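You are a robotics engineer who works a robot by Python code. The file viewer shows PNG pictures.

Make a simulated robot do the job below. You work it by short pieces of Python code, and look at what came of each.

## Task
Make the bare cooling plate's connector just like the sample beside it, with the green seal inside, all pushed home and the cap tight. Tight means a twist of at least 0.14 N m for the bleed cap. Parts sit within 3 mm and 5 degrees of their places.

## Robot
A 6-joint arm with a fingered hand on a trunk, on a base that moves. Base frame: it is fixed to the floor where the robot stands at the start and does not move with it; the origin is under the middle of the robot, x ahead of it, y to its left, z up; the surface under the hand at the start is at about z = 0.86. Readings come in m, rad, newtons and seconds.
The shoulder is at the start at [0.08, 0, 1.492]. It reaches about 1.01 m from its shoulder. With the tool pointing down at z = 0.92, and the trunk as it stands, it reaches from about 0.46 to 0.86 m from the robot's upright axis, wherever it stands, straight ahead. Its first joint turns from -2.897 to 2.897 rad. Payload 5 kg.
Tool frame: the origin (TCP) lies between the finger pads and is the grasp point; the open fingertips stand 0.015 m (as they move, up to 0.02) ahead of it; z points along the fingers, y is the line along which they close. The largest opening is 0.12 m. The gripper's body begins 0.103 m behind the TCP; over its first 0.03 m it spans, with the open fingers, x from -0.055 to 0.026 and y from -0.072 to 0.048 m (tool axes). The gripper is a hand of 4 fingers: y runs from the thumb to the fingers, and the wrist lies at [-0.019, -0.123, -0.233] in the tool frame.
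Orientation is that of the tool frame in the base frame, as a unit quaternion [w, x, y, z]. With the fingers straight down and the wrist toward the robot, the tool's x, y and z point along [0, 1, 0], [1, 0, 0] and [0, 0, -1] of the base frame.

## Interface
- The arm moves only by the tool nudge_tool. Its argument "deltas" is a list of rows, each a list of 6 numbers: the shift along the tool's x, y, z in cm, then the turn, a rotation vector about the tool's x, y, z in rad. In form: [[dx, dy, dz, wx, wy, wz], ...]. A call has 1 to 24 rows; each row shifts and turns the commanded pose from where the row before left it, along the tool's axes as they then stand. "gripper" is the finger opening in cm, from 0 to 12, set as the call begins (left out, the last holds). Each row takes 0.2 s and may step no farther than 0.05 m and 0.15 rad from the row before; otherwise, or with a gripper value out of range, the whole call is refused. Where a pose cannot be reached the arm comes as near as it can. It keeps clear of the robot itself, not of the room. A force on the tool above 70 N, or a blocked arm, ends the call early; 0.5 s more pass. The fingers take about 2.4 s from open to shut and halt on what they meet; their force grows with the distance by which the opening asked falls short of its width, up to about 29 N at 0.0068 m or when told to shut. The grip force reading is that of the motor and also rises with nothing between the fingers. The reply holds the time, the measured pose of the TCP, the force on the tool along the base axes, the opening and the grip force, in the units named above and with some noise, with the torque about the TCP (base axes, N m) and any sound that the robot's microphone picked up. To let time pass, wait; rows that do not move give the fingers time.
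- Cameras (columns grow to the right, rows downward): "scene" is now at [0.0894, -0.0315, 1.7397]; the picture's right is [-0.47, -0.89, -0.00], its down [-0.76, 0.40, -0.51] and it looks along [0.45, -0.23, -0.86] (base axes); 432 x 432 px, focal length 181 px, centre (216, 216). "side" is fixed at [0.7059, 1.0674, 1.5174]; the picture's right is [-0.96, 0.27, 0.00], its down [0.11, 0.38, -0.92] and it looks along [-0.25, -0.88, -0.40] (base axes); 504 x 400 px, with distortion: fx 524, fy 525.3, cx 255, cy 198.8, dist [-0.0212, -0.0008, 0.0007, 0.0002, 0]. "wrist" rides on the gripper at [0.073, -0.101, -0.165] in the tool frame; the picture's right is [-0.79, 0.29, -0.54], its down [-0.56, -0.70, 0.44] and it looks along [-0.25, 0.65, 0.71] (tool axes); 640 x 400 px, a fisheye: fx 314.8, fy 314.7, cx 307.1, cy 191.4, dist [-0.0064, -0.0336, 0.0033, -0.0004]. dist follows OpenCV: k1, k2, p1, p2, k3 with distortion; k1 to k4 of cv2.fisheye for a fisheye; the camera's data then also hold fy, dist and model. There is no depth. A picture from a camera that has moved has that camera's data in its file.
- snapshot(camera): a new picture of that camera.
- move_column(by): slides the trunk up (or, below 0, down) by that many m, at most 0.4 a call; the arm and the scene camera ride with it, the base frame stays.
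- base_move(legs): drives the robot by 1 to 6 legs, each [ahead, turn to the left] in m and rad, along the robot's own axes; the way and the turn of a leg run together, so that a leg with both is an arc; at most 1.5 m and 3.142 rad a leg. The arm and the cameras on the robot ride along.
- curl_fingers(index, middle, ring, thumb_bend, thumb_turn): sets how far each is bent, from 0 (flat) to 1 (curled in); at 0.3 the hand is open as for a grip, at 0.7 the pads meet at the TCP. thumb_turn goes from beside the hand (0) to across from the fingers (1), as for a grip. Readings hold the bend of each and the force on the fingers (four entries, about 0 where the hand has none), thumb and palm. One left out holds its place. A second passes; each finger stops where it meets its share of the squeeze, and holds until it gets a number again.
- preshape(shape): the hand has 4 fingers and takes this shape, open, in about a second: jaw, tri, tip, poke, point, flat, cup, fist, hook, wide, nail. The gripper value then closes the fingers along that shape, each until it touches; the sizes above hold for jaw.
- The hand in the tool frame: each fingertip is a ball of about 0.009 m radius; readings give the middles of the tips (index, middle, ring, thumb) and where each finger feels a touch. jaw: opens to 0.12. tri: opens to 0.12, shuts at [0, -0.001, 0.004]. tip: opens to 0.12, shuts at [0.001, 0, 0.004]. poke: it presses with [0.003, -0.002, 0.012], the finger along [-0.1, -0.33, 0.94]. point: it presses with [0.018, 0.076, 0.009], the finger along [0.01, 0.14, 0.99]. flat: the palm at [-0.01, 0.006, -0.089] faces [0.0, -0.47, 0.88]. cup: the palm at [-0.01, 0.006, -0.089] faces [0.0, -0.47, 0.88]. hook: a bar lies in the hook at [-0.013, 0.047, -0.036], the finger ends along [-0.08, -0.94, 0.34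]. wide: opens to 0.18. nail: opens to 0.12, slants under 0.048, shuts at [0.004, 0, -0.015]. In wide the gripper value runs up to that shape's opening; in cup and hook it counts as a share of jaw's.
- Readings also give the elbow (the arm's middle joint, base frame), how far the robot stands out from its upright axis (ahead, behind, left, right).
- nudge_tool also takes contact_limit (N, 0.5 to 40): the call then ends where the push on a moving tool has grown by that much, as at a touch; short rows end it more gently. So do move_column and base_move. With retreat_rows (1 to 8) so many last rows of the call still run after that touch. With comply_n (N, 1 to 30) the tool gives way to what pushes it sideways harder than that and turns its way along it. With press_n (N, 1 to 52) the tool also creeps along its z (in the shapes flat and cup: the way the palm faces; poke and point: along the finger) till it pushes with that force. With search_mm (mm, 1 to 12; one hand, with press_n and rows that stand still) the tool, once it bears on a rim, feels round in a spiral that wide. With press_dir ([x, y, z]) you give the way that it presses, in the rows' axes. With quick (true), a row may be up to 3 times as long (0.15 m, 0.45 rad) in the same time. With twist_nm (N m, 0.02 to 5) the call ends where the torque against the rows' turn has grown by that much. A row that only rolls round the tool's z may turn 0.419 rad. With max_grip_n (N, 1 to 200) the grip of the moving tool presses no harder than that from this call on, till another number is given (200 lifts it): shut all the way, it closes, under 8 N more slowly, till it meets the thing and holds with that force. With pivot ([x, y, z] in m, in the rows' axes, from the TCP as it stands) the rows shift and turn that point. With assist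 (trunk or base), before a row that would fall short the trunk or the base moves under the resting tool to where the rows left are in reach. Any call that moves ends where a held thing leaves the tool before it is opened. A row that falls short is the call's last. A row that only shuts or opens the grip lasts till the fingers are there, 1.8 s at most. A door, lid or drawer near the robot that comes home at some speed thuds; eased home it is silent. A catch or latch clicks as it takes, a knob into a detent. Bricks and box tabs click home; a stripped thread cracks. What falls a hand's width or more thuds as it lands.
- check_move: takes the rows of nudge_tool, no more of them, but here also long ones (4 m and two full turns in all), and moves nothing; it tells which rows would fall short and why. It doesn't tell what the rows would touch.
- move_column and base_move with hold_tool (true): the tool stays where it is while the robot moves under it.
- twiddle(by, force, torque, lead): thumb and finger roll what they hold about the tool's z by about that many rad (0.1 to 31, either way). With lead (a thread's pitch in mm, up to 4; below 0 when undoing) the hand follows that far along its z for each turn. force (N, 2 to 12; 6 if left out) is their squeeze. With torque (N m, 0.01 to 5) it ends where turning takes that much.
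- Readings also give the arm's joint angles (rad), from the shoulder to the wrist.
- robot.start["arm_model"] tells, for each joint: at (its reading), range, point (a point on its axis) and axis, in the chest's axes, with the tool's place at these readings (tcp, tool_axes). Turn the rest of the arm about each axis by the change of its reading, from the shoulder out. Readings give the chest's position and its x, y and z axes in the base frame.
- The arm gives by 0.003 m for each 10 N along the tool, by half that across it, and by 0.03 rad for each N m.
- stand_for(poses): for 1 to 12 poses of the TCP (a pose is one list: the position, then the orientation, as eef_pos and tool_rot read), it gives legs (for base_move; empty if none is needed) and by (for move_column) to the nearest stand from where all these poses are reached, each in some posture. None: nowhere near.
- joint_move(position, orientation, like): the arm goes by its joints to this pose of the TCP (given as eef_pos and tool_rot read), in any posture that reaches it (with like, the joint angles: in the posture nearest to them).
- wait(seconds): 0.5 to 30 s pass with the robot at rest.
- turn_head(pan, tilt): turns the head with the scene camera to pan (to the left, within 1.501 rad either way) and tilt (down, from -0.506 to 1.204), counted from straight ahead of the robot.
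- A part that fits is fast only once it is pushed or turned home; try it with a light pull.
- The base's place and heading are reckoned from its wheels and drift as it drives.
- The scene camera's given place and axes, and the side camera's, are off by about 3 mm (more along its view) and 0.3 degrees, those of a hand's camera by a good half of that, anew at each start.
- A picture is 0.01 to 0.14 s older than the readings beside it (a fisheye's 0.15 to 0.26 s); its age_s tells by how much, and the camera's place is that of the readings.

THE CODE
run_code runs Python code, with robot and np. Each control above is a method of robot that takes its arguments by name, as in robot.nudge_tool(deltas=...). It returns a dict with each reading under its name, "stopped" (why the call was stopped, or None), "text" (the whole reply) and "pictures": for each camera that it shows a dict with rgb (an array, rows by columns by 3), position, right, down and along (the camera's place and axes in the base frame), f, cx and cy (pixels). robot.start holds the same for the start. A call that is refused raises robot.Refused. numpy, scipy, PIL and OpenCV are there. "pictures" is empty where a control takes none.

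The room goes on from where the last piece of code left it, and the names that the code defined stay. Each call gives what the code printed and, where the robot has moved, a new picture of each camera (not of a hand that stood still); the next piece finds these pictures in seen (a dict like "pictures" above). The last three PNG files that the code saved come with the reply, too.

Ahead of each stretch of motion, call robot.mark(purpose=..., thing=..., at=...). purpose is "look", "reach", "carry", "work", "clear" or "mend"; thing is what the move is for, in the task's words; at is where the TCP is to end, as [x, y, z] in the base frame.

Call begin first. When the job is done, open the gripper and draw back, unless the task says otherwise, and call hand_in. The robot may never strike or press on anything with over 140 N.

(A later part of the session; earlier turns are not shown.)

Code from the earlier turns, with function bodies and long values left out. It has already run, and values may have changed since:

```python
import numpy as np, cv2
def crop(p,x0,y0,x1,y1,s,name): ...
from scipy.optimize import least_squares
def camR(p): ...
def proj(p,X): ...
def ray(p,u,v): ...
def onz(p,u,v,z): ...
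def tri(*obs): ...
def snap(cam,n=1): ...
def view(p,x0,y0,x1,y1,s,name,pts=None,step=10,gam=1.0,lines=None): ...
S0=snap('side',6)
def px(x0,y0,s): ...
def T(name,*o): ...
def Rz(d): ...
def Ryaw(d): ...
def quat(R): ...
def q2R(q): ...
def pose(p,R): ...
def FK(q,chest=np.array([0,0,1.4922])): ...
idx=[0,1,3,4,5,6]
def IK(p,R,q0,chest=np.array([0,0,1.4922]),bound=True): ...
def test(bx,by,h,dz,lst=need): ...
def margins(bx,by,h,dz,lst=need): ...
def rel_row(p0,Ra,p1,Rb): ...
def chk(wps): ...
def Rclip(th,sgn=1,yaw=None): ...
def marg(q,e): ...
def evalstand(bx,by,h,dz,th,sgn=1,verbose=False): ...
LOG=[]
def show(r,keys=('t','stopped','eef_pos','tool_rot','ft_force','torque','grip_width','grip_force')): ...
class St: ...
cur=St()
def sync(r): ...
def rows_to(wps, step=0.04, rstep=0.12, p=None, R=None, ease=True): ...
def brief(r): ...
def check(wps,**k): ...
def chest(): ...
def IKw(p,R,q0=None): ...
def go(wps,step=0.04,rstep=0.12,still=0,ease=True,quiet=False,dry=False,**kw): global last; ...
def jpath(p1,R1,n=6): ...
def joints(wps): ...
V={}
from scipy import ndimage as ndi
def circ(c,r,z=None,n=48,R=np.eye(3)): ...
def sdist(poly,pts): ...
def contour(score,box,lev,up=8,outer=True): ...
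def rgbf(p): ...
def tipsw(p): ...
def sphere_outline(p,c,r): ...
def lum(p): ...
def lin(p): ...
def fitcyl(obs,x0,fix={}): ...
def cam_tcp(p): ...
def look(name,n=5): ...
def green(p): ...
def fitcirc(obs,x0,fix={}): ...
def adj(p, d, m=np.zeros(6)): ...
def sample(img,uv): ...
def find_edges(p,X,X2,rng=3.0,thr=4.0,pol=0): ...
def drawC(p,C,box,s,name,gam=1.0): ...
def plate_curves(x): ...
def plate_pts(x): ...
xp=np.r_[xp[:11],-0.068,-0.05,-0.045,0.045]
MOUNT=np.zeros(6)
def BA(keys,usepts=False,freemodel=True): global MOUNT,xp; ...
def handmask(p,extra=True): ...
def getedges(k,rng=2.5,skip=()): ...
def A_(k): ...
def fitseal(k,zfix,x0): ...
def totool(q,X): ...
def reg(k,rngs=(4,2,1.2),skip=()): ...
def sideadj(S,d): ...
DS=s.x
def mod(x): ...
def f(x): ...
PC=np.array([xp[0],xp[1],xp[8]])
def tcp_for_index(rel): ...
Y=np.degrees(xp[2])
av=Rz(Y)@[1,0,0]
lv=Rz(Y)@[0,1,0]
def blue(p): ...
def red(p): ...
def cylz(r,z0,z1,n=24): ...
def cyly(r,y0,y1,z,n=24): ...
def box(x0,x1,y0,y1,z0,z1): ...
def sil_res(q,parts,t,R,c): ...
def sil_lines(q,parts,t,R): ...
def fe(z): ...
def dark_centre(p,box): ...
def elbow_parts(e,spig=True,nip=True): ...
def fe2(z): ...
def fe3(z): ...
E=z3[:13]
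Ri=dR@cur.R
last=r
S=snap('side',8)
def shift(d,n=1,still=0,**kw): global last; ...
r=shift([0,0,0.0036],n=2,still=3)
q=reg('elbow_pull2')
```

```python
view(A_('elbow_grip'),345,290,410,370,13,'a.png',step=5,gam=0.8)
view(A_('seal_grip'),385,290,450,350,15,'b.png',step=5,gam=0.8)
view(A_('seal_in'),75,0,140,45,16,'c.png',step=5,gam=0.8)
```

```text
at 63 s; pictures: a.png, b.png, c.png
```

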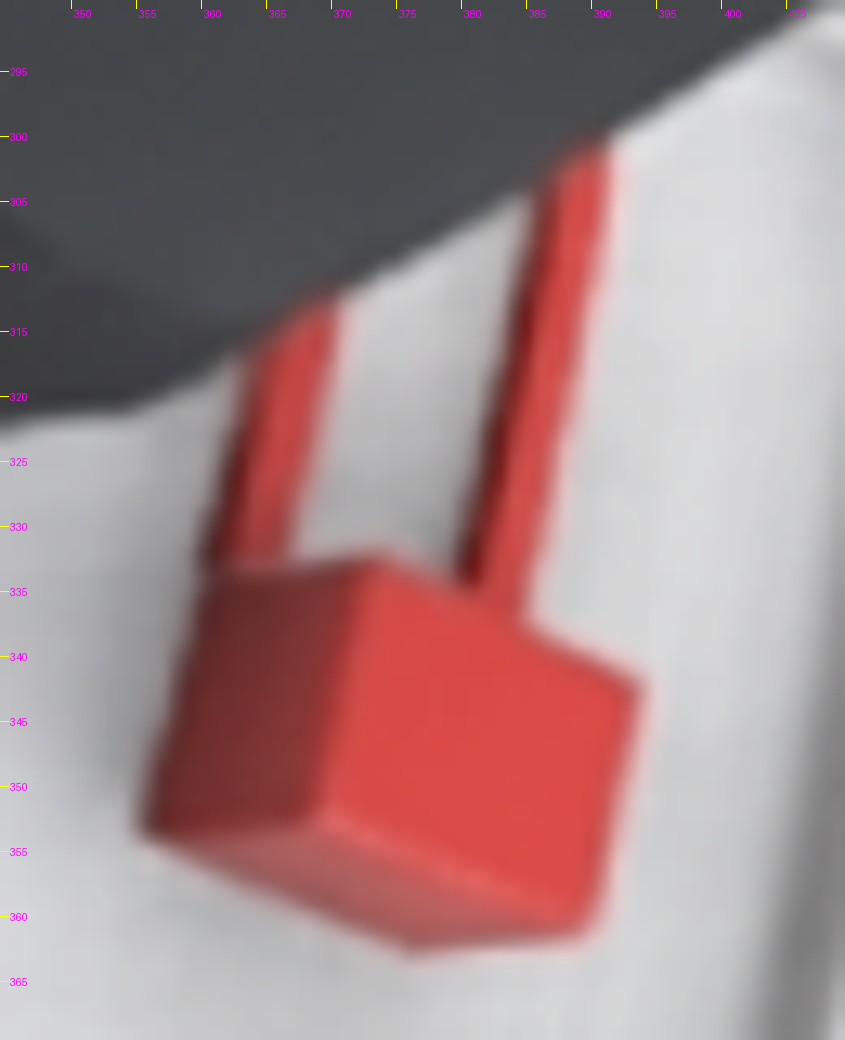

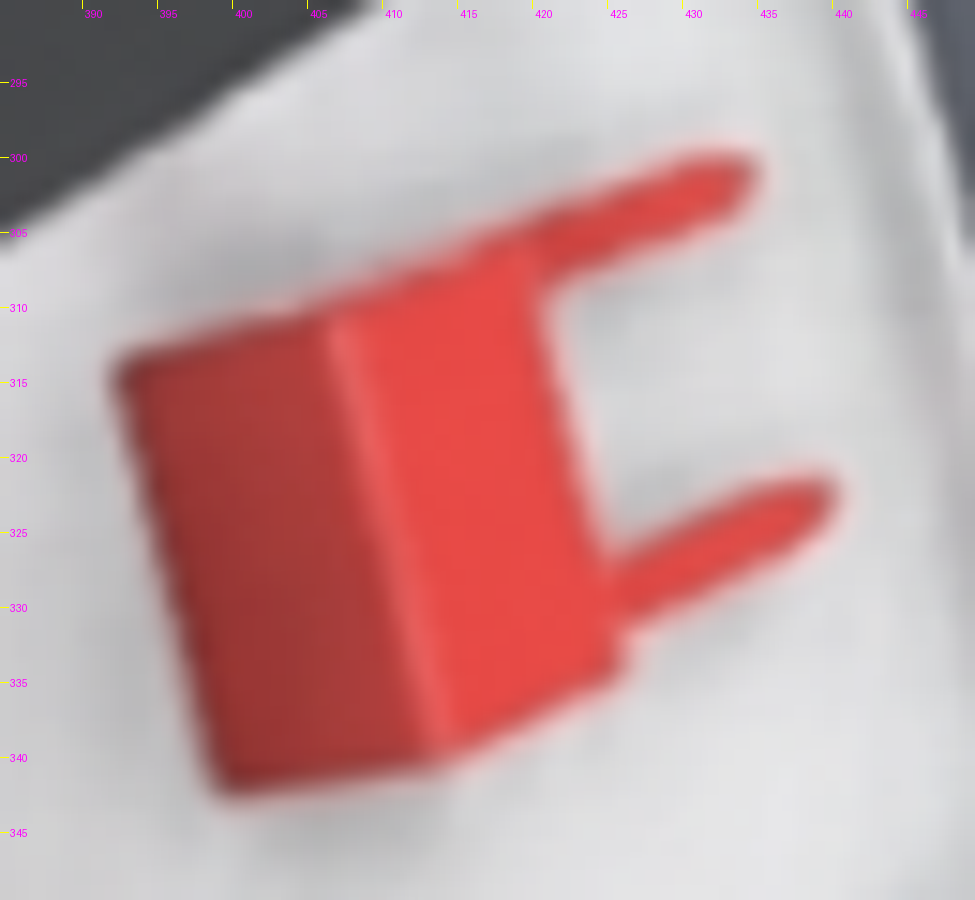

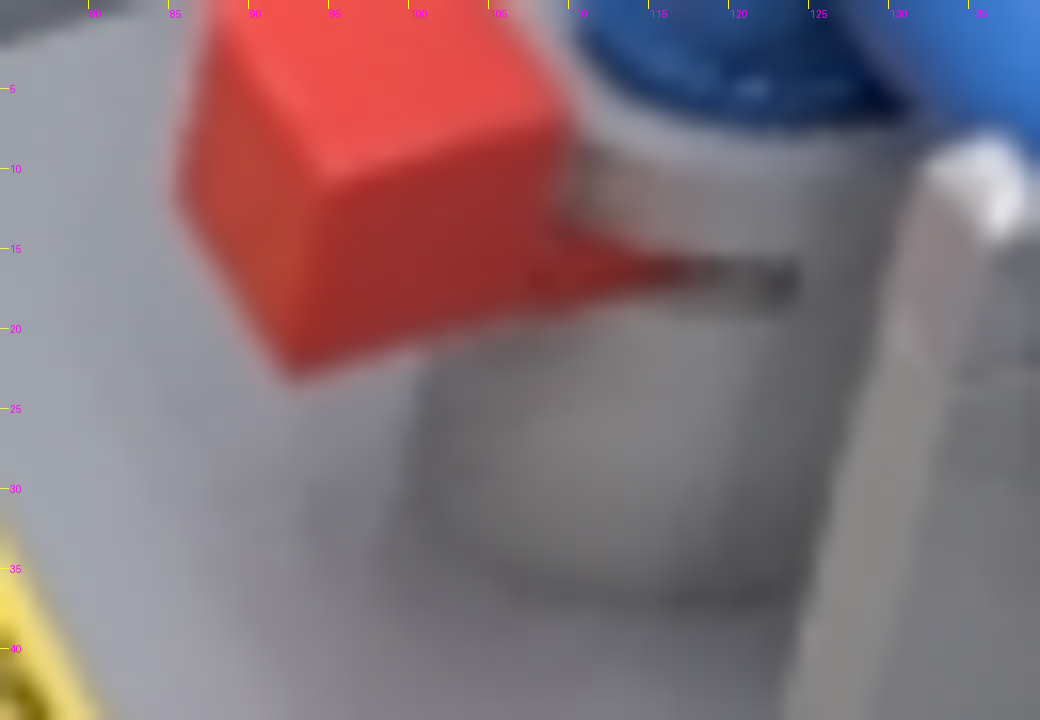

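```python
KN=['bd','bw','bh','Lp','yp','wp','tp','zp','tl']
k0=np.array([0.02,0.014,0.018,0.046,0.0118,0.0022,0.003,0.0,0.005])
def clip_parts(k):
    bd,bw,bh,Lp,yp,wp,tp,zp,tl=k; c=0.0005
    P=[np.r_[box(-bd+c,-c,-bw,bw,c,bh-c),box(-bd,0,-bw+c,bw-c,c,bh-c),box(-bd+c,-c,-bw+c,bw-c,0,bh)]]
    for s in (-1,1):
        P.append(np.r_[box(-0.002,Lp-tl,s*yp-wp,s*yp+wp,zp,zp+tp),box(Lp-1e-4,Lp,s*yp-wp*.4,s*yp+wp*.4,zp+tp*.3,zp+tp*.7)])
    return P
def redcont(p,b,lev=None):
    R_=red(p); c=contour(R_,b,lev or 45); return c
def nothand(p,c,thr=95):
    # keep outline points whose outside is the bright tray
    L=ndi.maximum_filter(rgbf(p)[...,1],5); Lm=ndi.minimum_filter(rgbf(p)[...,0],5)
    i=np.round(c).astype(int); return c[(L[i[:,1],i[:,0]]>thr+20)&(Lm[i[:,1],i[:,0]]>52)]
CO={}
for k,b in [('seal_hi',(350,308,412,356)),('seal_lo',(390,292,450,350)),('seal_grip',(385,292,448,350)),('elbow_lo',(348,295,402,368)),('elbow_grip',(348,295,402,368))]:
    CO[k]=nothand(V[k],redcont(V[k],b)); print(k,len(CO[k]))
ks=list(CO)
def fc(z):
    t=z[:3]; R=Rz(np.degrees(z[3])); k=z[4:13]; P=clip_parts(k); out=[]
    for i,kk in enumerate(ks):
        qq=adj(V[kk],np.r_[z[13+3*i:16+3*i],0,0,0],MOUNT); out.append((sil_res(qq,P,t,R,CO[kk])-0.3)/0.3)
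    o=np.concatenate(out); o=0.5*np.sign(o)*np.sqrt(2*(np.sqrt(1+o**2)-1))
    return np.r_[o,(k-k0)/0.002,z[13:]/0.001,(t[2]-0.864)/0.001]
s=least_squares(fc,np.r_[0.535,-0.49,0.864,np.radians(Y),k0,np.zeros(15)],x_scale=1e-3,max_nfev=60); zc=s.x; K=zc[4:13]
print(s.cost,zc[:3],np.degrees(zc[3]),dict(zip(KN,np.round(K*1000,1).tolist())),zc[13:].reshape(-1,3))
for nm,i,b in [('a.png',4,(345,290,410,370)),('b.png',2,(385,290,450,350)),('c.png',0,(348,305,412,358))]:
    qq=adj(V[ks[i]],np.r_[zc[13+3*i:16+3*i],0,0,0],MOUNT); view(qq,*b,12,nm,lines=sil_lines(qq,clip_parts(K),zc[:3],Rz(np.degrees(zc[3]))),gam=0.8)
```

```text
seal_hi 283
seal_lo 320
seal_grip 323
elbow_lo 327
elbow_grip 371
112.6366759602943 [ 0.5364 -0.4897  0.8648] -15.252979623718135 {'bd': 19.1, 'bw': 13.4, 'bh': 17.1, 'Lp': 46.6, 'yp': 11.5, 'wp': 2.7, 'tp': 1.7, 'zp': 0.8, 'tl': 4.8} [[-0.0009  0.0003 -0.0018]
 [-0.0007  0.0008 -0.0013]
 [ 0.0003 -0.0003 -0.0007]
 [ 0.0009 -0.001   0.0021]
 [ 0.0004  0.0002  0.0009]]
at 63 s; pictures: a.png, b.png, c.png
```

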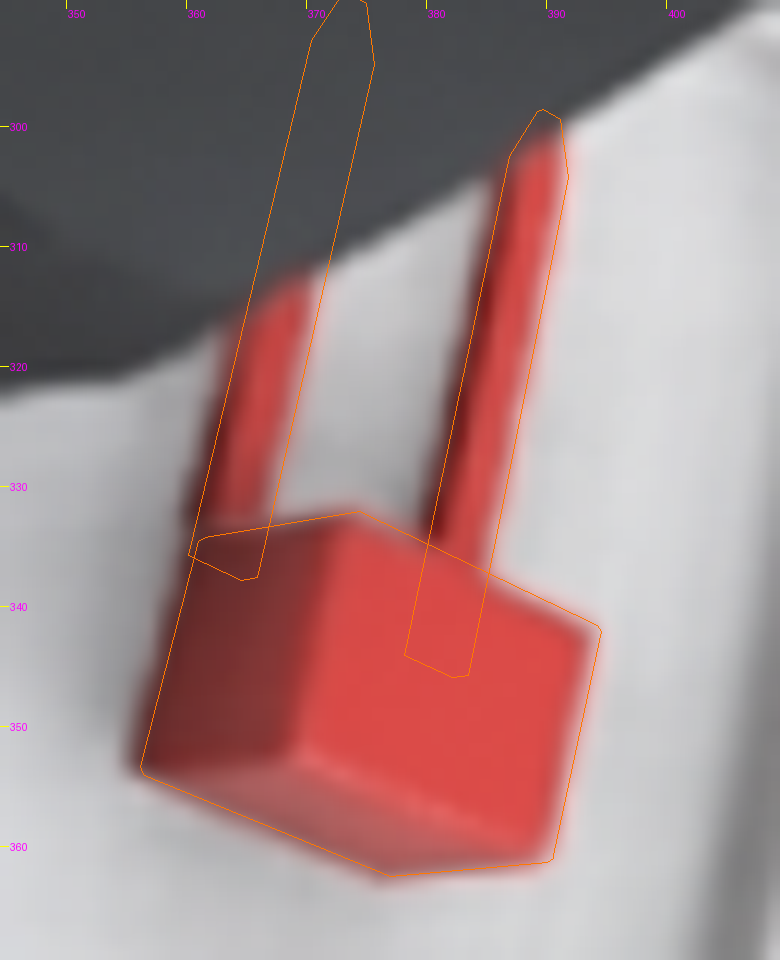

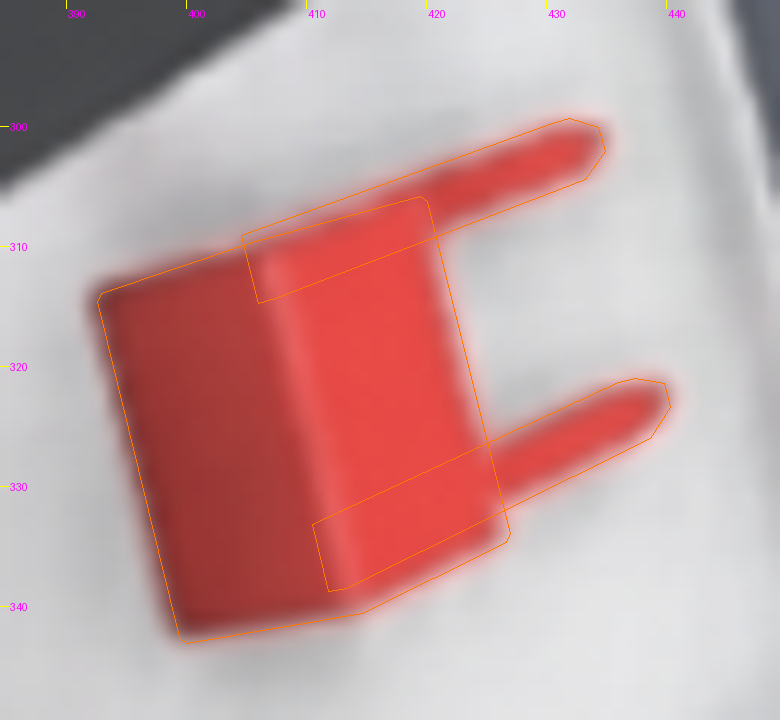

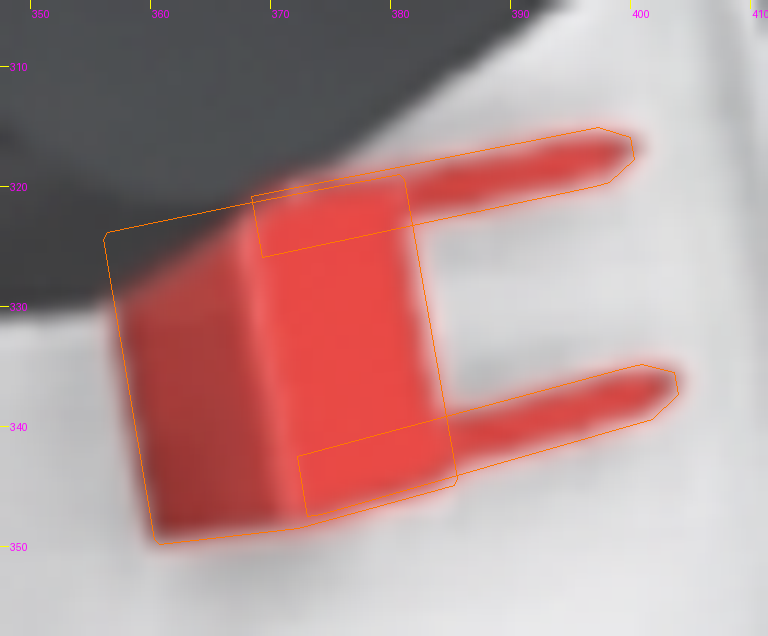

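```python
def refine(p,c,rng=1.6):
    # move outline points to the strongest brightness edge along the normal
    if 'spl' not in p: p['spl']=np.stack([ndi.spline_filter(rgbf(p)[...,k],3) for k in range(3)],-1)
    t=np.roll(c,-2,0)-np.roll(c,2,0); good=np.linalg.norm(t,axis=1)<3.5; t/=np.linalg.norm(t,axis=1)[:,None]+1e-9; n=np.c_[t[:,1],-t[:,0]]
    s=np.arange(-rng-.5,rng+.51,0.125); prof=sample(p['spl'],c[:,None]+s[None,:,None]*n[:,None])@[0.3,0.59,0.11]
    g=abs(prof[:,8:]-prof[:,:-8]); j=g.argmax(1); ok=good&(j>0)&(j<g.shape[1]-1)&(g.max(1)>8)
    return (c+s[4:-4][j][:,None]*n)[ok]
CO={k:refine(V[k],c) for k,c in CO.items()}
def fc(z):
    t=z[:3]; R=Rz(np.degrees(z[3])); k=z[4:13]; P=clip_parts(k); out=[]
    for i,kk in enumerate(ks):
        qq=adj(V[kk],np.r_[z[13+3*i:16+3*i],0,0,0],MOUNT); out.append((sil_res(qq,P,t,R,CO[kk])+0.1)/0.3)
    o=np.concatenate(out); o=0.5*np.sign(o)*np.sqrt(2*(np.sqrt(1+o**2)-1))
    return np.r_[o,(k-k0)/0.002,z[13:]/0.001,(t[2]-0.864)/0.001]
s=least_squares(fc,zc,x_scale=1e-3,max_nfev=60); zc=s.x; K=zc[4:13]
print(s.cost,zc[:3],np.degrees(zc[3]),dict(zip(KN,np.round(K*1000,1).tolist())),zc[13:].reshape(-1,3))
i=4; qq=adj(V[ks[i]],np.r_[zc[13+3*i:16+3*i],0,0,0],MOUNT); view(qq,345,290,410,370,12,'a.png',lines=sil_lines(qq,clip_parts(K),zc[:3],Rz(np.degrees(zc[3]))),gam=0.8)
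# sample plate: same model, shifted
xsamp=xp.copy(); xsamp[:2]=xp[:2]+0.025*av[:2]+0.297*lv[:2]
SQ=sideadj(S0,DS)
drawC(SQ,{k:v for k,v in plate_curves(xsamp).items() if not k.startswith('lab')},(180,285,280,395),9,'b.png')
drawC(A_('seal_port'),{k:v for k,v in plate_curves(xsamp).items() if not k.startswith('lab')},(20,0,200,130),6,'c.png')
```

```text
84.67259672474012 [ 0.5367 -0.4891  0.8643] -15.341820059619586 {'bd': 19.4, 'bw': 13.6, 'bh': 17.4, 'Lp': 47.5, 'yp': 11.5, 'wp': 2.4, 'tp': 3.9, 'zp': -0.2, 'tl': 6.1} [[-0.0011  0.0008 -0.001 ]
 [-0.001   0.0014 -0.0006]
 [ 0.0001  0.0003 -0.0001]
 [ 0.0012 -0.0016  0.0016]
 [ 0.0009 -0.001  -0.0003]]
at 63 s; pictures: a.png, b.png, c.png
```

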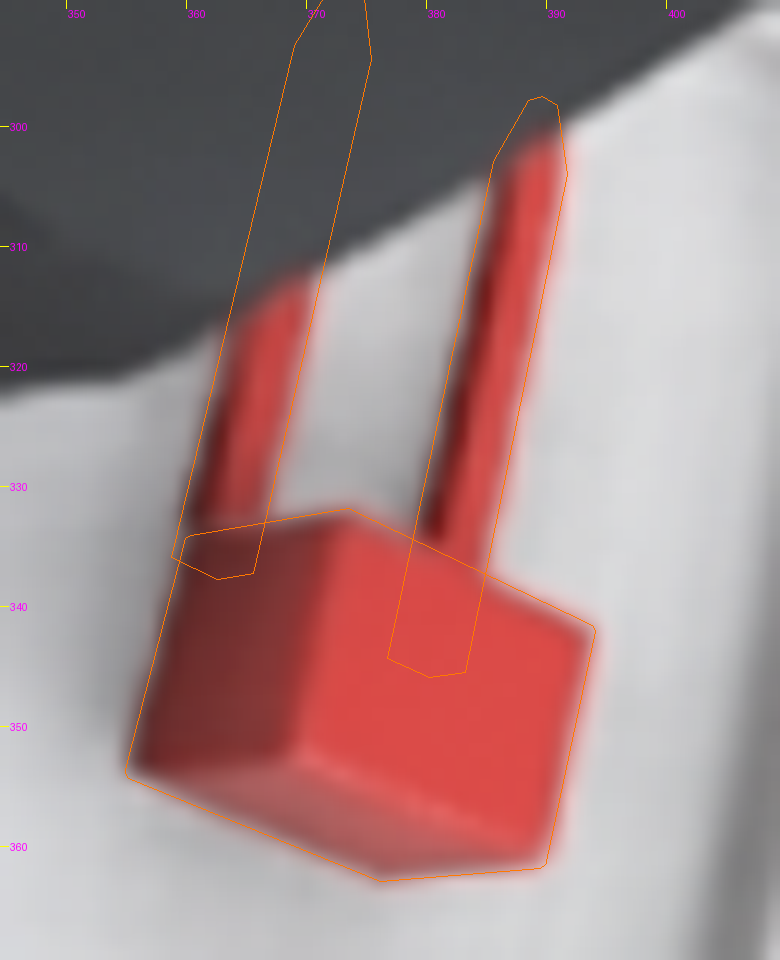

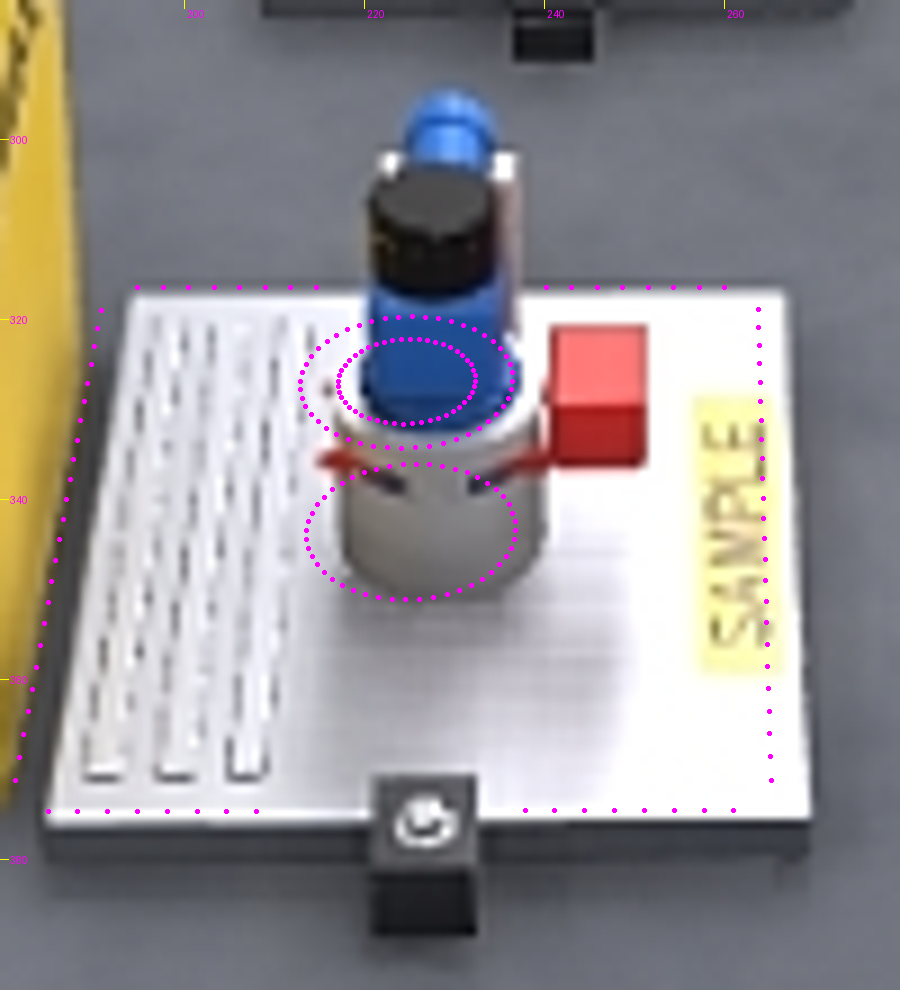

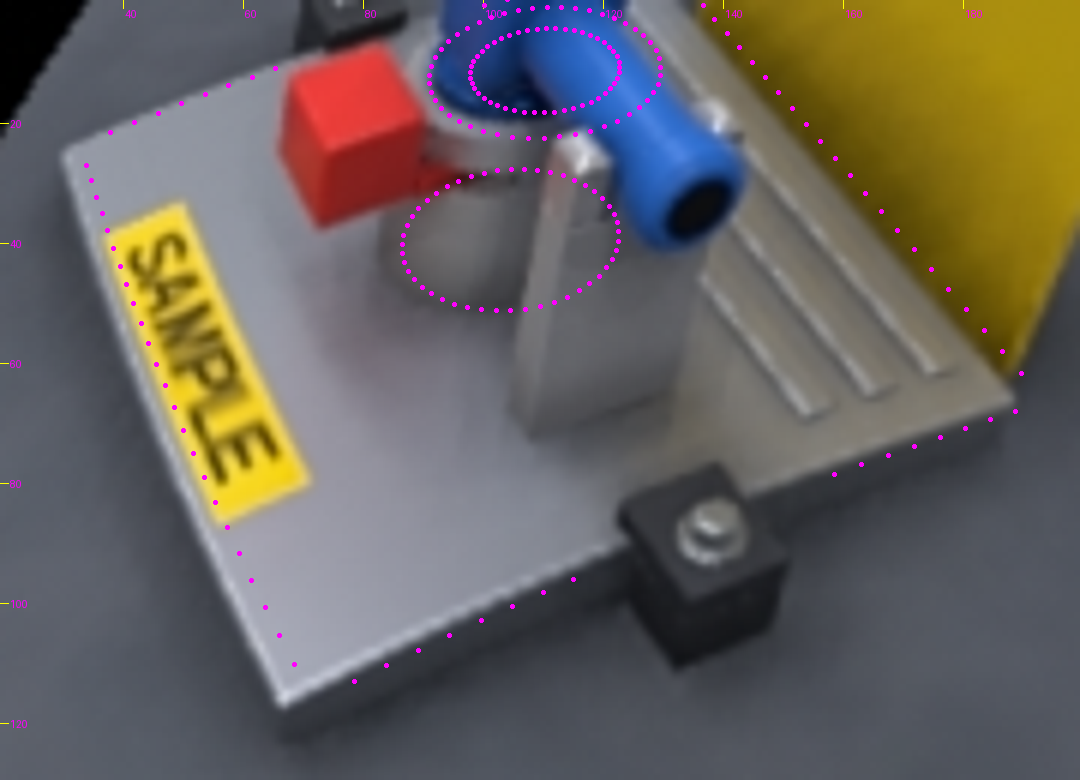

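```python
sc=px(180,285,10); pw=px(20,0,6); qw=A_('seal_port')
oS=dict(fl=sc(50,912),fr=sc(148,327),nr=sc(872,324),nl=sc(902,908)); oW=dict(nl=pw(61,153),nr=pw(281,709),fr=pw(1015,400))
def smp(d,base=None):
    x=xp.copy(); x[:2]=xp[:2]+d[:2]; x[7:9]+=d[2]; return x
d0=np.r_[0.019*av[:2]+0.299*lv[:2],0]
sS=least_squares(lambda d:np.r_[np.concatenate([proj(SQ,plate_pts(smp(d))[k])[0]-uv for k,uv in oS.items()]),d[2]/0.003],d0,x_scale=1e-3)
sW=least_squares(lambda d:np.r_[np.concatenate([proj(qw,plate_pts(smp(d))[k])[0]-uv for k,uv in oW.items()]),d[2]/0.003],d0,x_scale=1e-3)
print(sS.x,sS.fun,sW.x,sW.fun)
PS=PC+sS.x; PW=PC+sW.x; RY=Rz(Y)
cw=refine(qw,contour(red(qw),(60,2,100,42),50)); cw=cw[cw[:,0]<88]
cS_=contour(red(SQ),(238,317,255,340),70); cS_=cS_[cS_[:,0]>241.5]
def fs(z):
    P=clip_parts(K); o=np.array([z[0],0,z[1]])
    return np.r_[sil_res(qw,P[:1],PW+RY@o,RY,cw),sil_res(SQ,P[:1],PS+RY@o,RY,cS_)]
s=least_squares(fs,[-0.023,-0.011],loss='soft_l1',f_scale=0.3,x_scale=1e-3); print('sample clip origin rel port top (a,z)',s.x); SC=s.x
o=np.array([SC[0],0,SC[1]])
view(SQ,205,290,262,356,15,'a.png',lines=sil_lines(SQ,clip_parts(K),PS+RY@o,RY)+sil_lines(SQ,elbow_parts(E,False,False),PS,RY)+[circ(PS,0.022),circ(PS+[0,0,0.046],0.0132),circ(PS+[0,0,0.031],0.0132)])
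view(qw,55,0,150,60,11,'b.png',lines=sil_lines(qw,clip_parts(K),PW+RY@o,RY)+sil_lines(qw,elbow_parts(E,False,False),PW,RY)+[circ(PW,0.022)],gam=0.8)
q=A_('seal2_lo'); view(q,150,45,245,145,11,'c.png',lines=[circ(PC+[0,0,SC[1]+dz],0.022)[20:42] for dz in (0,0.0038)]+[PC+np.array([[a,l,SC[1]+dz] for a,dz in [(-np.sqrt(0.022**2-l*l),-0.002),(-np.sqrt(0.022**2-l*l),0.006)]])@RY.T for l in (-0.014,-0.009,0.009,0.014)],gam=0.8)
```

```text
[0.0978 0.2835 0.0001] [-0.0742 -0.1715  0.1686 -0.0783  0.4028  0.1311 -0.4144  0.1456  0.0368] [ 0.1     0.2834 -0.0009] [-0.2447 -0.1601 -0.0725 -0.2581  0.2015  0.3724 -0.2963]
sample clip origin rel port top (a,z) [-0.0228 -0.0109]
at 63 s; pictures: a.png, b.png, c.png
```

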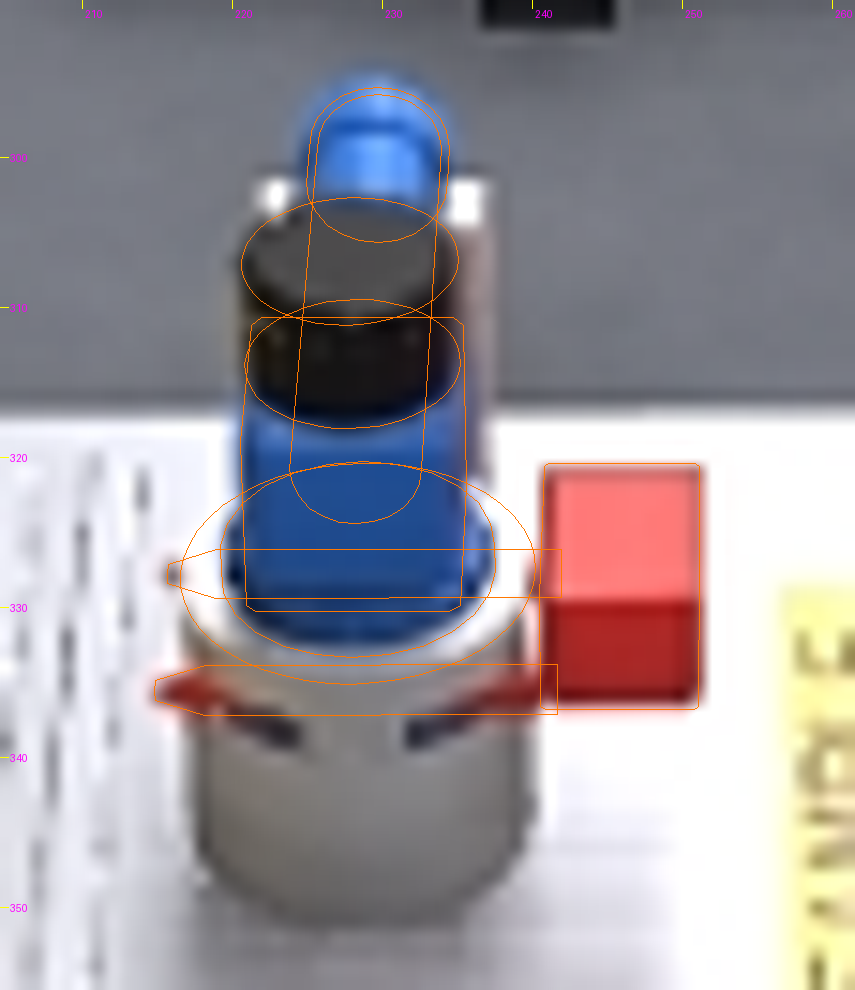

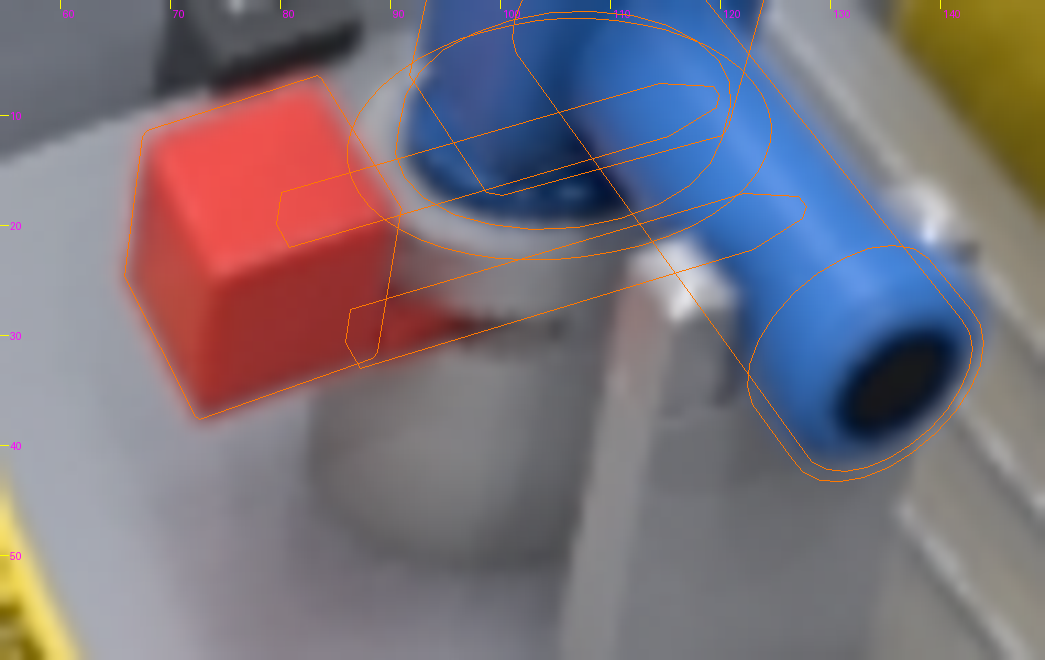

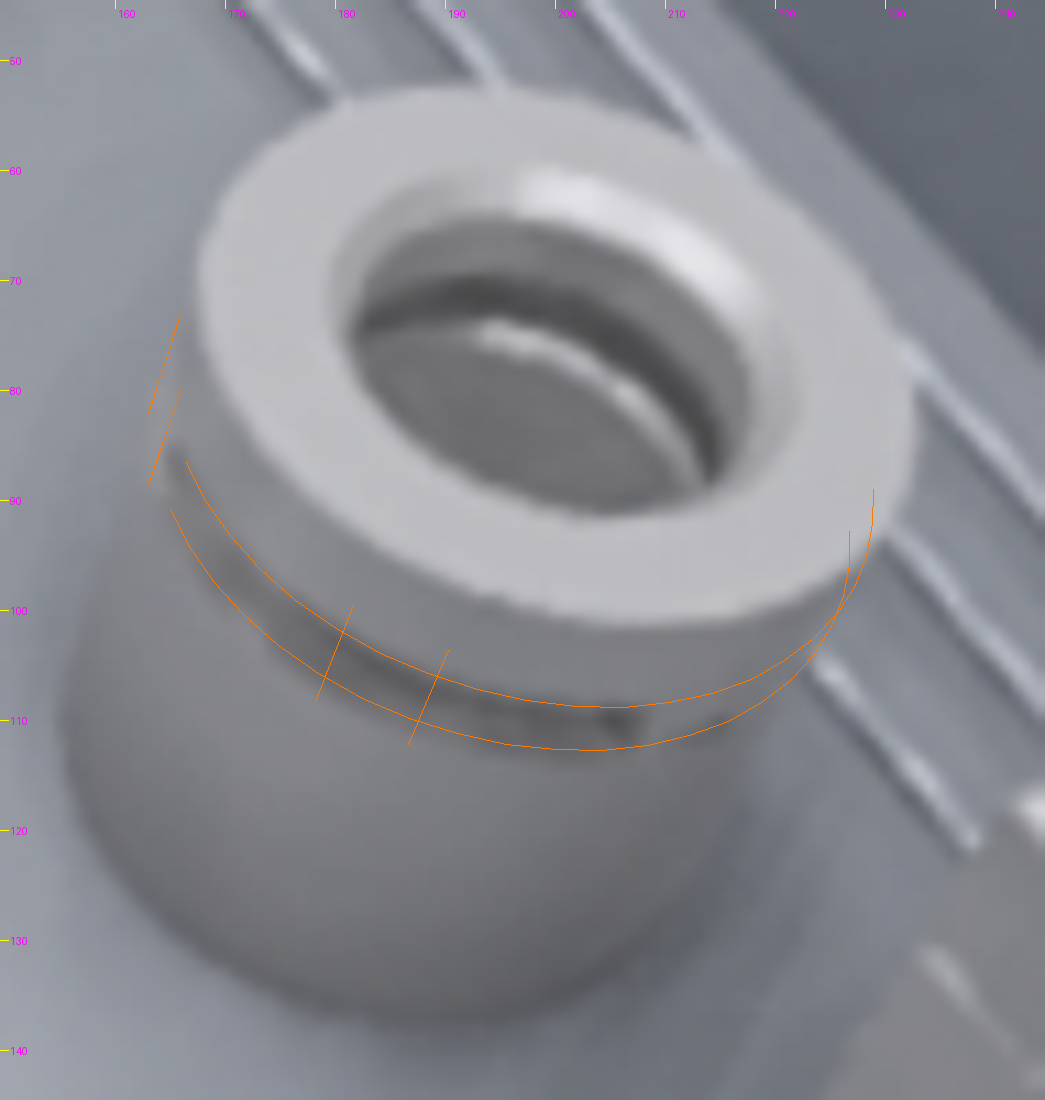

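```python
blk=zc[:3]+Rz(np.degrees(zc[3]))@[-0.0097,0,0.016]
home=PC+RY@[SC[0]-0.0097,0,SC[1]+0.016]; pre=home-0.06*av
c,A=chest(); print(blk,home,c)
for sgn in (-1,1):
  for dz in (0,0.08,0.15):
    for th in (-20,-10,0,15,30,45):
        R=Rclip(th,sgn); row=[]
        for p in (blk,blk+[0,0,0.05],pre+[0,0,0.03],pre,home):
            qq,e=IK(A.T@(p-c-[0,0,dz]),A.T@R,np.array([0.3,0.3,0,1.5,0.3*sgn,-1.4,-0.8*sgn]),np.zeros(3)); row.append(round(marg(qq,e),2))
        print(sgn,dz,th,[float(x) for x in row])
```

```text
[ 0.5274 -0.4866  0.8803] [0.4127 0.0068 0.9153] [-0.1486 -0.1596  1.4024]
-1 0 -20 [-0.24, -0.11, -0.91, -0.79, -0.48]
-1 0 -10 [0.03, 0.17, -1.09, -1.0, -0.73]
-1 0 0 [0.28, 0.29, -1.38, -1.19, -0.91]
-1 0 15 [0.46, 0.41, -0.99, -0.82, -0.57]
-1 0 30 [0.57, 0.61, -0.6, -0.46, -0.19]
-1 0 45 [0.54, 0.56, -0.25, -0.14, 0.05]
-1 0.08 -20 [-0.5, -0.33, -0.62, -0.52, -0.21]
-1 0.08 -10 [-0.21, -0.03, -0.84, -0.68, -0.35]
-1 0.08 0 [0.04, 0.21, -0.85, -0.63, -0.33]
-1 0.08 15 [0.31, 0.41, -0.53, -0.34, -0.08]
-1 0.08 30 [0.42, 0.52, -0.21, -0.04, 0.08]
-1 0.08 45 [0.45, 0.54, 0.02, 0.07, 0.18]
-1 0.15 -20 [-0.77, -0.57, -0.31, -0.11, -0.03]
-1 0.15 -10 [-0.49, -0.28, -0.4, -0.16, 0.07]
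-1 0.15 0 [-0.23, -0.15, -0.32, -0.09, 0.07]
-1 0.15 15 [0.07, 0.26, -0.08, 0.04, 0.14]
-1 0.15 30 [0.23, 0.37, 0.06, 0.13, 0.23]
-1 0.15 45 [0.25, 0.4, 0.14, 0.2, 0.31]
1 0 -20 [-0.87, -0.75, 0.01, 0.07, 0.1]
1 0 -10 [-0.58, -0.46, 0.07, 0.14, 0.16]
1 0 0 [-0.3, -0.18, 0.15, 0.22, 0.24]
1 0 15 [0.06, 0.19, 0.32, 0.31, 0.41]
1 0 30 [0.3, 0.38, 0.2, 0.17, 0.29]
1 0 45 [0.4, 0.48, 0.06, 0.03, 0.16]
1 0.08 -20 [-1.11, -0.96, 0.17, 0.23, 0.26]
1 0.08 -10 [-0.82, -0.67, 0.24, 0.31, 0.33]
1 0.08 0 [-0.55, -0.39, 0.34, 0.38, 0.42]
1 0.08 15 [-0.19, -0.01, 0.26, 0.24, 0.37]
1 0.08 30 [0.07, 0.23, 0.13, 0.11, 0.24]
1 0.08 45 [0.2, 0.34, 0.01, -0.0, 0.12]
1 0.15 -20 [-1.36, -1.18, 0.32, 0.39, 0.35]
1 0.15 -10 [-1.08, -0.89, 0.4, 0.46, 0.48]
1 0.15 0 [-0.82, -0.63, 0.36, 0.36, 0.5]
1 0.15 15 [-0.48, -0.27, 0.23, 0.23, 0.36]
1 0.15 30 [-0.23, -0.09, 0.1, 0.1, 0.23]
1 0.15 45 [-0.1, 0.13, 0.0, 0.01, 0.13]
at 63 s; pictures: none, as the robot has not moved
```

```python
def fakeview(p,R,img):
    q=dict(img); q['tcp']=np.array(p); q['R']=R; return adj(q,np.zeros(6),MOUNT)
def slot_lines():
    L=[]
    for s in (-1,1):
        an=np.radians(np.linspace(13,75,10)); 
        a=np.c_[-0.022*np.cos(an),s*0.022*np.sin(an),0*an]
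        L.append(PC+np.r_[a+[0,0,-0.007],a[::-1]+[0,0,-0.0116],a[:1]+[0,0,-0.007]]@RY.T)
    return L
for nm,sgn,th in [('a.png',1,25),('b.png',-1,33)]:
    p=home-0.047*av; qq=fakeview(p,Rclip(th,sgn),V['elbow_port']); o=PC+RY@[SC[0]-0.047,0,SC[1]]
    view(qq,180,170,400,370,4.5,nm,lines=sil_lines(qq,clip_parts(K),o,RY)+slot_lines()+[circ(PC,0.022),circ(PC,0.022,z=0.872)]+sil_lines(qq,elbow_parts(E,False),PC,RY))
```

```text
at 63 s; pictures: a.png, b.png
```

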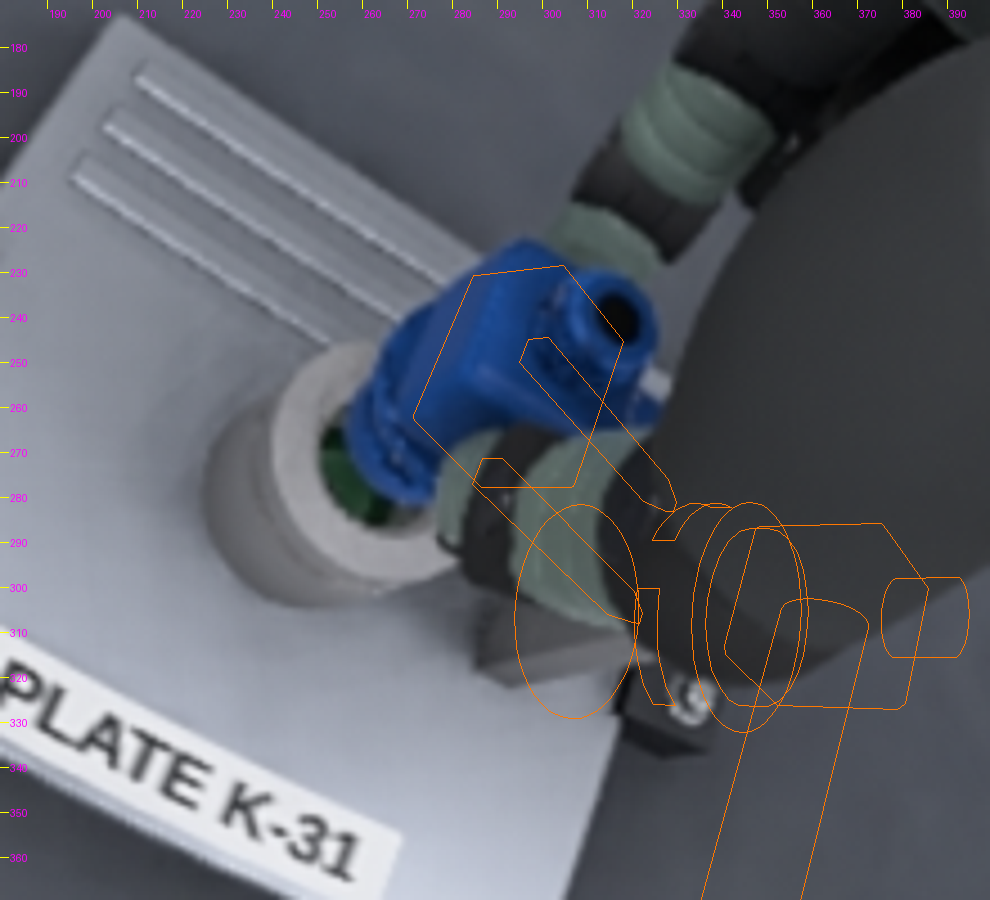

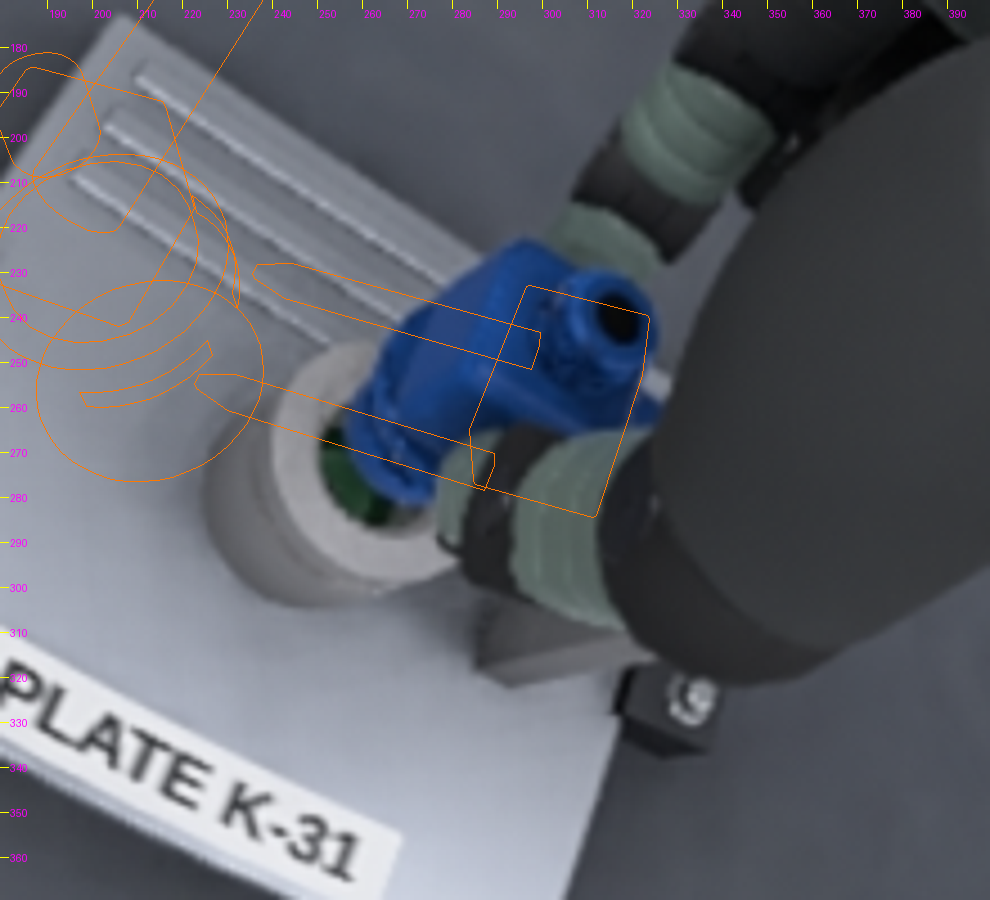

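```python
print(last['trunk travel left (down, up)'])
for dz in (0.12,0.15):
  for th in (28,34,40):
    R=Rclip(th,-1); ps=[blk,blk+[0,0,0.05],pre+[0,0,0.02],pre,home,home-0.05*av+[0,0,0.05]]
    r=robot.stand_for(poses=[pose(p-[0,0,dz],R) for p in ps]); print(dz,th,r['legs'],r['by'])
    for p in (ps[0],ps[2],ps[3],ps[4]):
        qq,e=IK(A.T@(p-c-[0,0,dz]),A.T@R,np.array([0.3,0.3,0,1.5,-0.3,-1.4,0.8]),np.zeros(3)); print('    ',np.round(qq[idx],2),round(e,4))
```

```text
[-0.681, 0.159]
0.12 28 None None
     [ 0.34  0.44  0.97 -0.74 -1.02  1.95] 0.0
     [-0.77  0.23  1.44 -0.75 -1.99  2.59] 0.0
     [-0.77  0.23  1.38 -0.73 -1.95  2.63] 0.0
     [-0.67  0.32  1.26 -0.75 -1.85  2.58] 0.0
0.12 34 None None
     [ 0.35  0.39  1.01 -0.79 -0.94  2.04] 0.0
     [-0.81  0.21  1.44 -0.81 -1.96  2.67] 0.0
     [-0.81  0.21  1.37 -0.8  -1.91  2.72] 0.0
     [-0.7   0.29  1.25 -0.81 -1.81  2.66] 0.0
0.12 40 [[0.0, 0.785], [0.1061, 0.0], [0.0, -0.785]] 0.0
     [ 0.35  0.34  1.03 -0.86 -0.85  2.16] 0.0
     [-0.85  0.19  1.41 -0.88 -1.92  2.76] 0.0
     [-0.85  0.19  1.35 -0.86 -1.88  2.81] 0.0
     [-0.73  0.27  1.24 -0.88 -1.78  2.76] 0.0
0.15 28 None None
     [ 0.34  0.48  0.81 -0.8  -0.94  2.05] 0.0
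     [-0.77  0.23  1.35 -0.73 -1.93  2.65] 0.0
     [-0.77  0.24  1.28 -0.71 -1.88  2.69] 0.0
     [-0.67  0.33  1.15 -0.73 -1.78  2.64] 0.0
0.15 34 None None
     [ 0.35  0.42  0.86 -0.86 -0.86  2.15] 0.0
     [-0.81  0.21  1.34 -0.79 -1.89  2.74] 0.0
     [-0.81  0.22  1.27 -0.78 -1.85  2.79] 0.0
     [-0.7   0.31  1.14 -0.8  -1.75  2.74] 0.0
0.15 40 [[0.0, 1.107], [0.1677, 0.0], [0.0, -1.107]] -0.1
     [ 0.35  0.38  0.87 -0.95 -0.77  2.29] 0.0
     [-0.85  0.2   1.31 -0.85 -1.86  2.84] 0.0
     [-0.85  0.21  1.23 -0.84 -1.82  2.89] 0.0
     [-0.73  0.29  1.12 -0.86 -1.71  2.84] 0.0
at 63 s; pictures: scene, wrist, side
```

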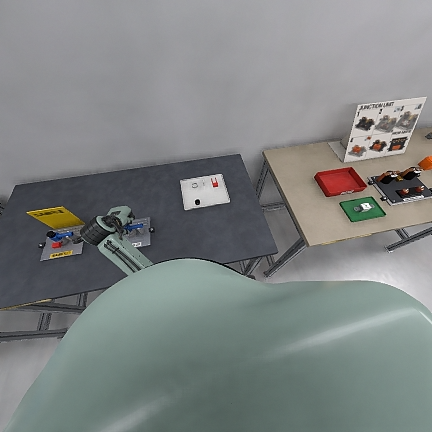

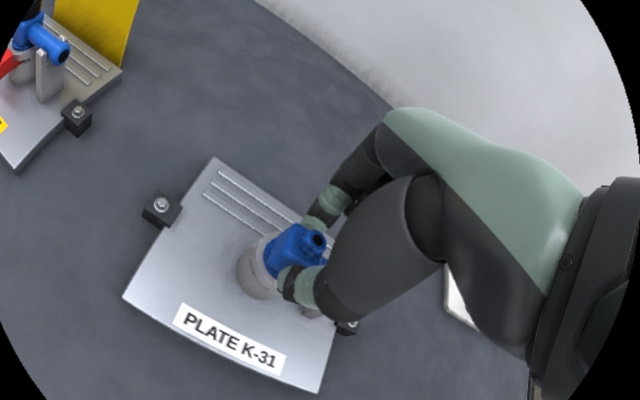

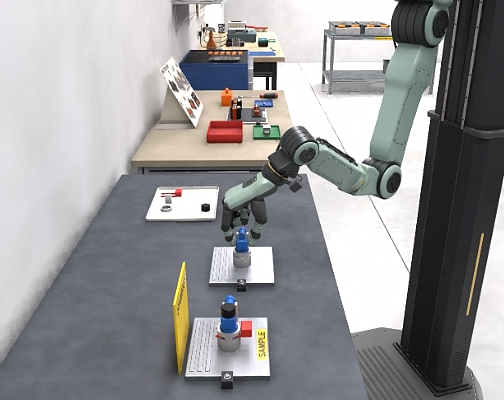

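```python
for dz in (0.15,):
  for th in (25,34,45):
    R=Rclip(th,-1); D=np.array([0,0,dz])
    print('---',dz,th)
    check([(blk+[0,0,0.05]-D,R),(blk-D,R),(blk+[0,0,0.05]-D,R),((blk+pre)/2+[0,0,0.03]-D,R),(pre+[0,0,0.01]-D,R),(pre-D,R),(home-D,R)])
    for nm,p in (('blk',blk),('pre',pre),('home',home)):
        r=robot.stand_for(poses=[pose(p-D,R)]); print(nm,r['legs'],r['by'])
print('=== plus'); R=Rclip(24,1)
check([(cur.p+[0,0,0.04],Ri),(blk+[0,0,0.05],R),(blk,R),(blk+[0,0,0.05],R),(pre+[0,0,0.01],R),(pre,R),(home,R)])
```

```text
--- 0.15 25
every row is in reach
fingertips at the last pose, as now bent (base frame): [[0.411, -0.013, 0.765], [0.377, 0.019, 0.826], [0.354, 0.028, 0.824], [0.421, 0.025, 0.765]]
blk [[0.075, 0.0]] -0.1
pre [[0.0, 0.785], [0.1061, 0.0], [0.0, -0.785]] 0.0
home [[0.0, 0.785], [0.1061, 0.0], [0.0, -0.785]] 0.0
--- 0.15 34
every row is in reach
fingertips at the last pose, as now bent (base frame): [[0.412, -0.014, 0.765], [0.369, 0.021, 0.819], [0.346, 0.03, 0.813], [0.421, 0.025, 0.765]]
blk [] -0.2
pre [[0.0, 0.785], [0.1061, 0.0], [0.0, -0.785]] 0.0
home [[0.0, 0.785], [0.1061, 0.0], [0.0, -0.785]] 0.0
--- 0.15 45
every row is in reach
fingertips at the last pose, as now bent (base frame): [[0.412, -0.014, 0.766], [0.36, 0.024, 0.809], [0.339, 0.032, 0.799], [0.422, 0.025, 0.766]]
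blk [] -0.2
pre [] -0.1
home [[0.0, -1.571], [-0.075, 0.0], [0.0, 1.571]] -0.1
=== plus
every row is in reach
fingertips at the last pose, as now bent (base frame): [[0.42, 0.026, 0.914], [0.395, 0.01, 0.985], [0.411, 0.003, 1.003], [0.409, -0.013, 0.915]]
at 63 s; pictures: scene, wrist, side
```

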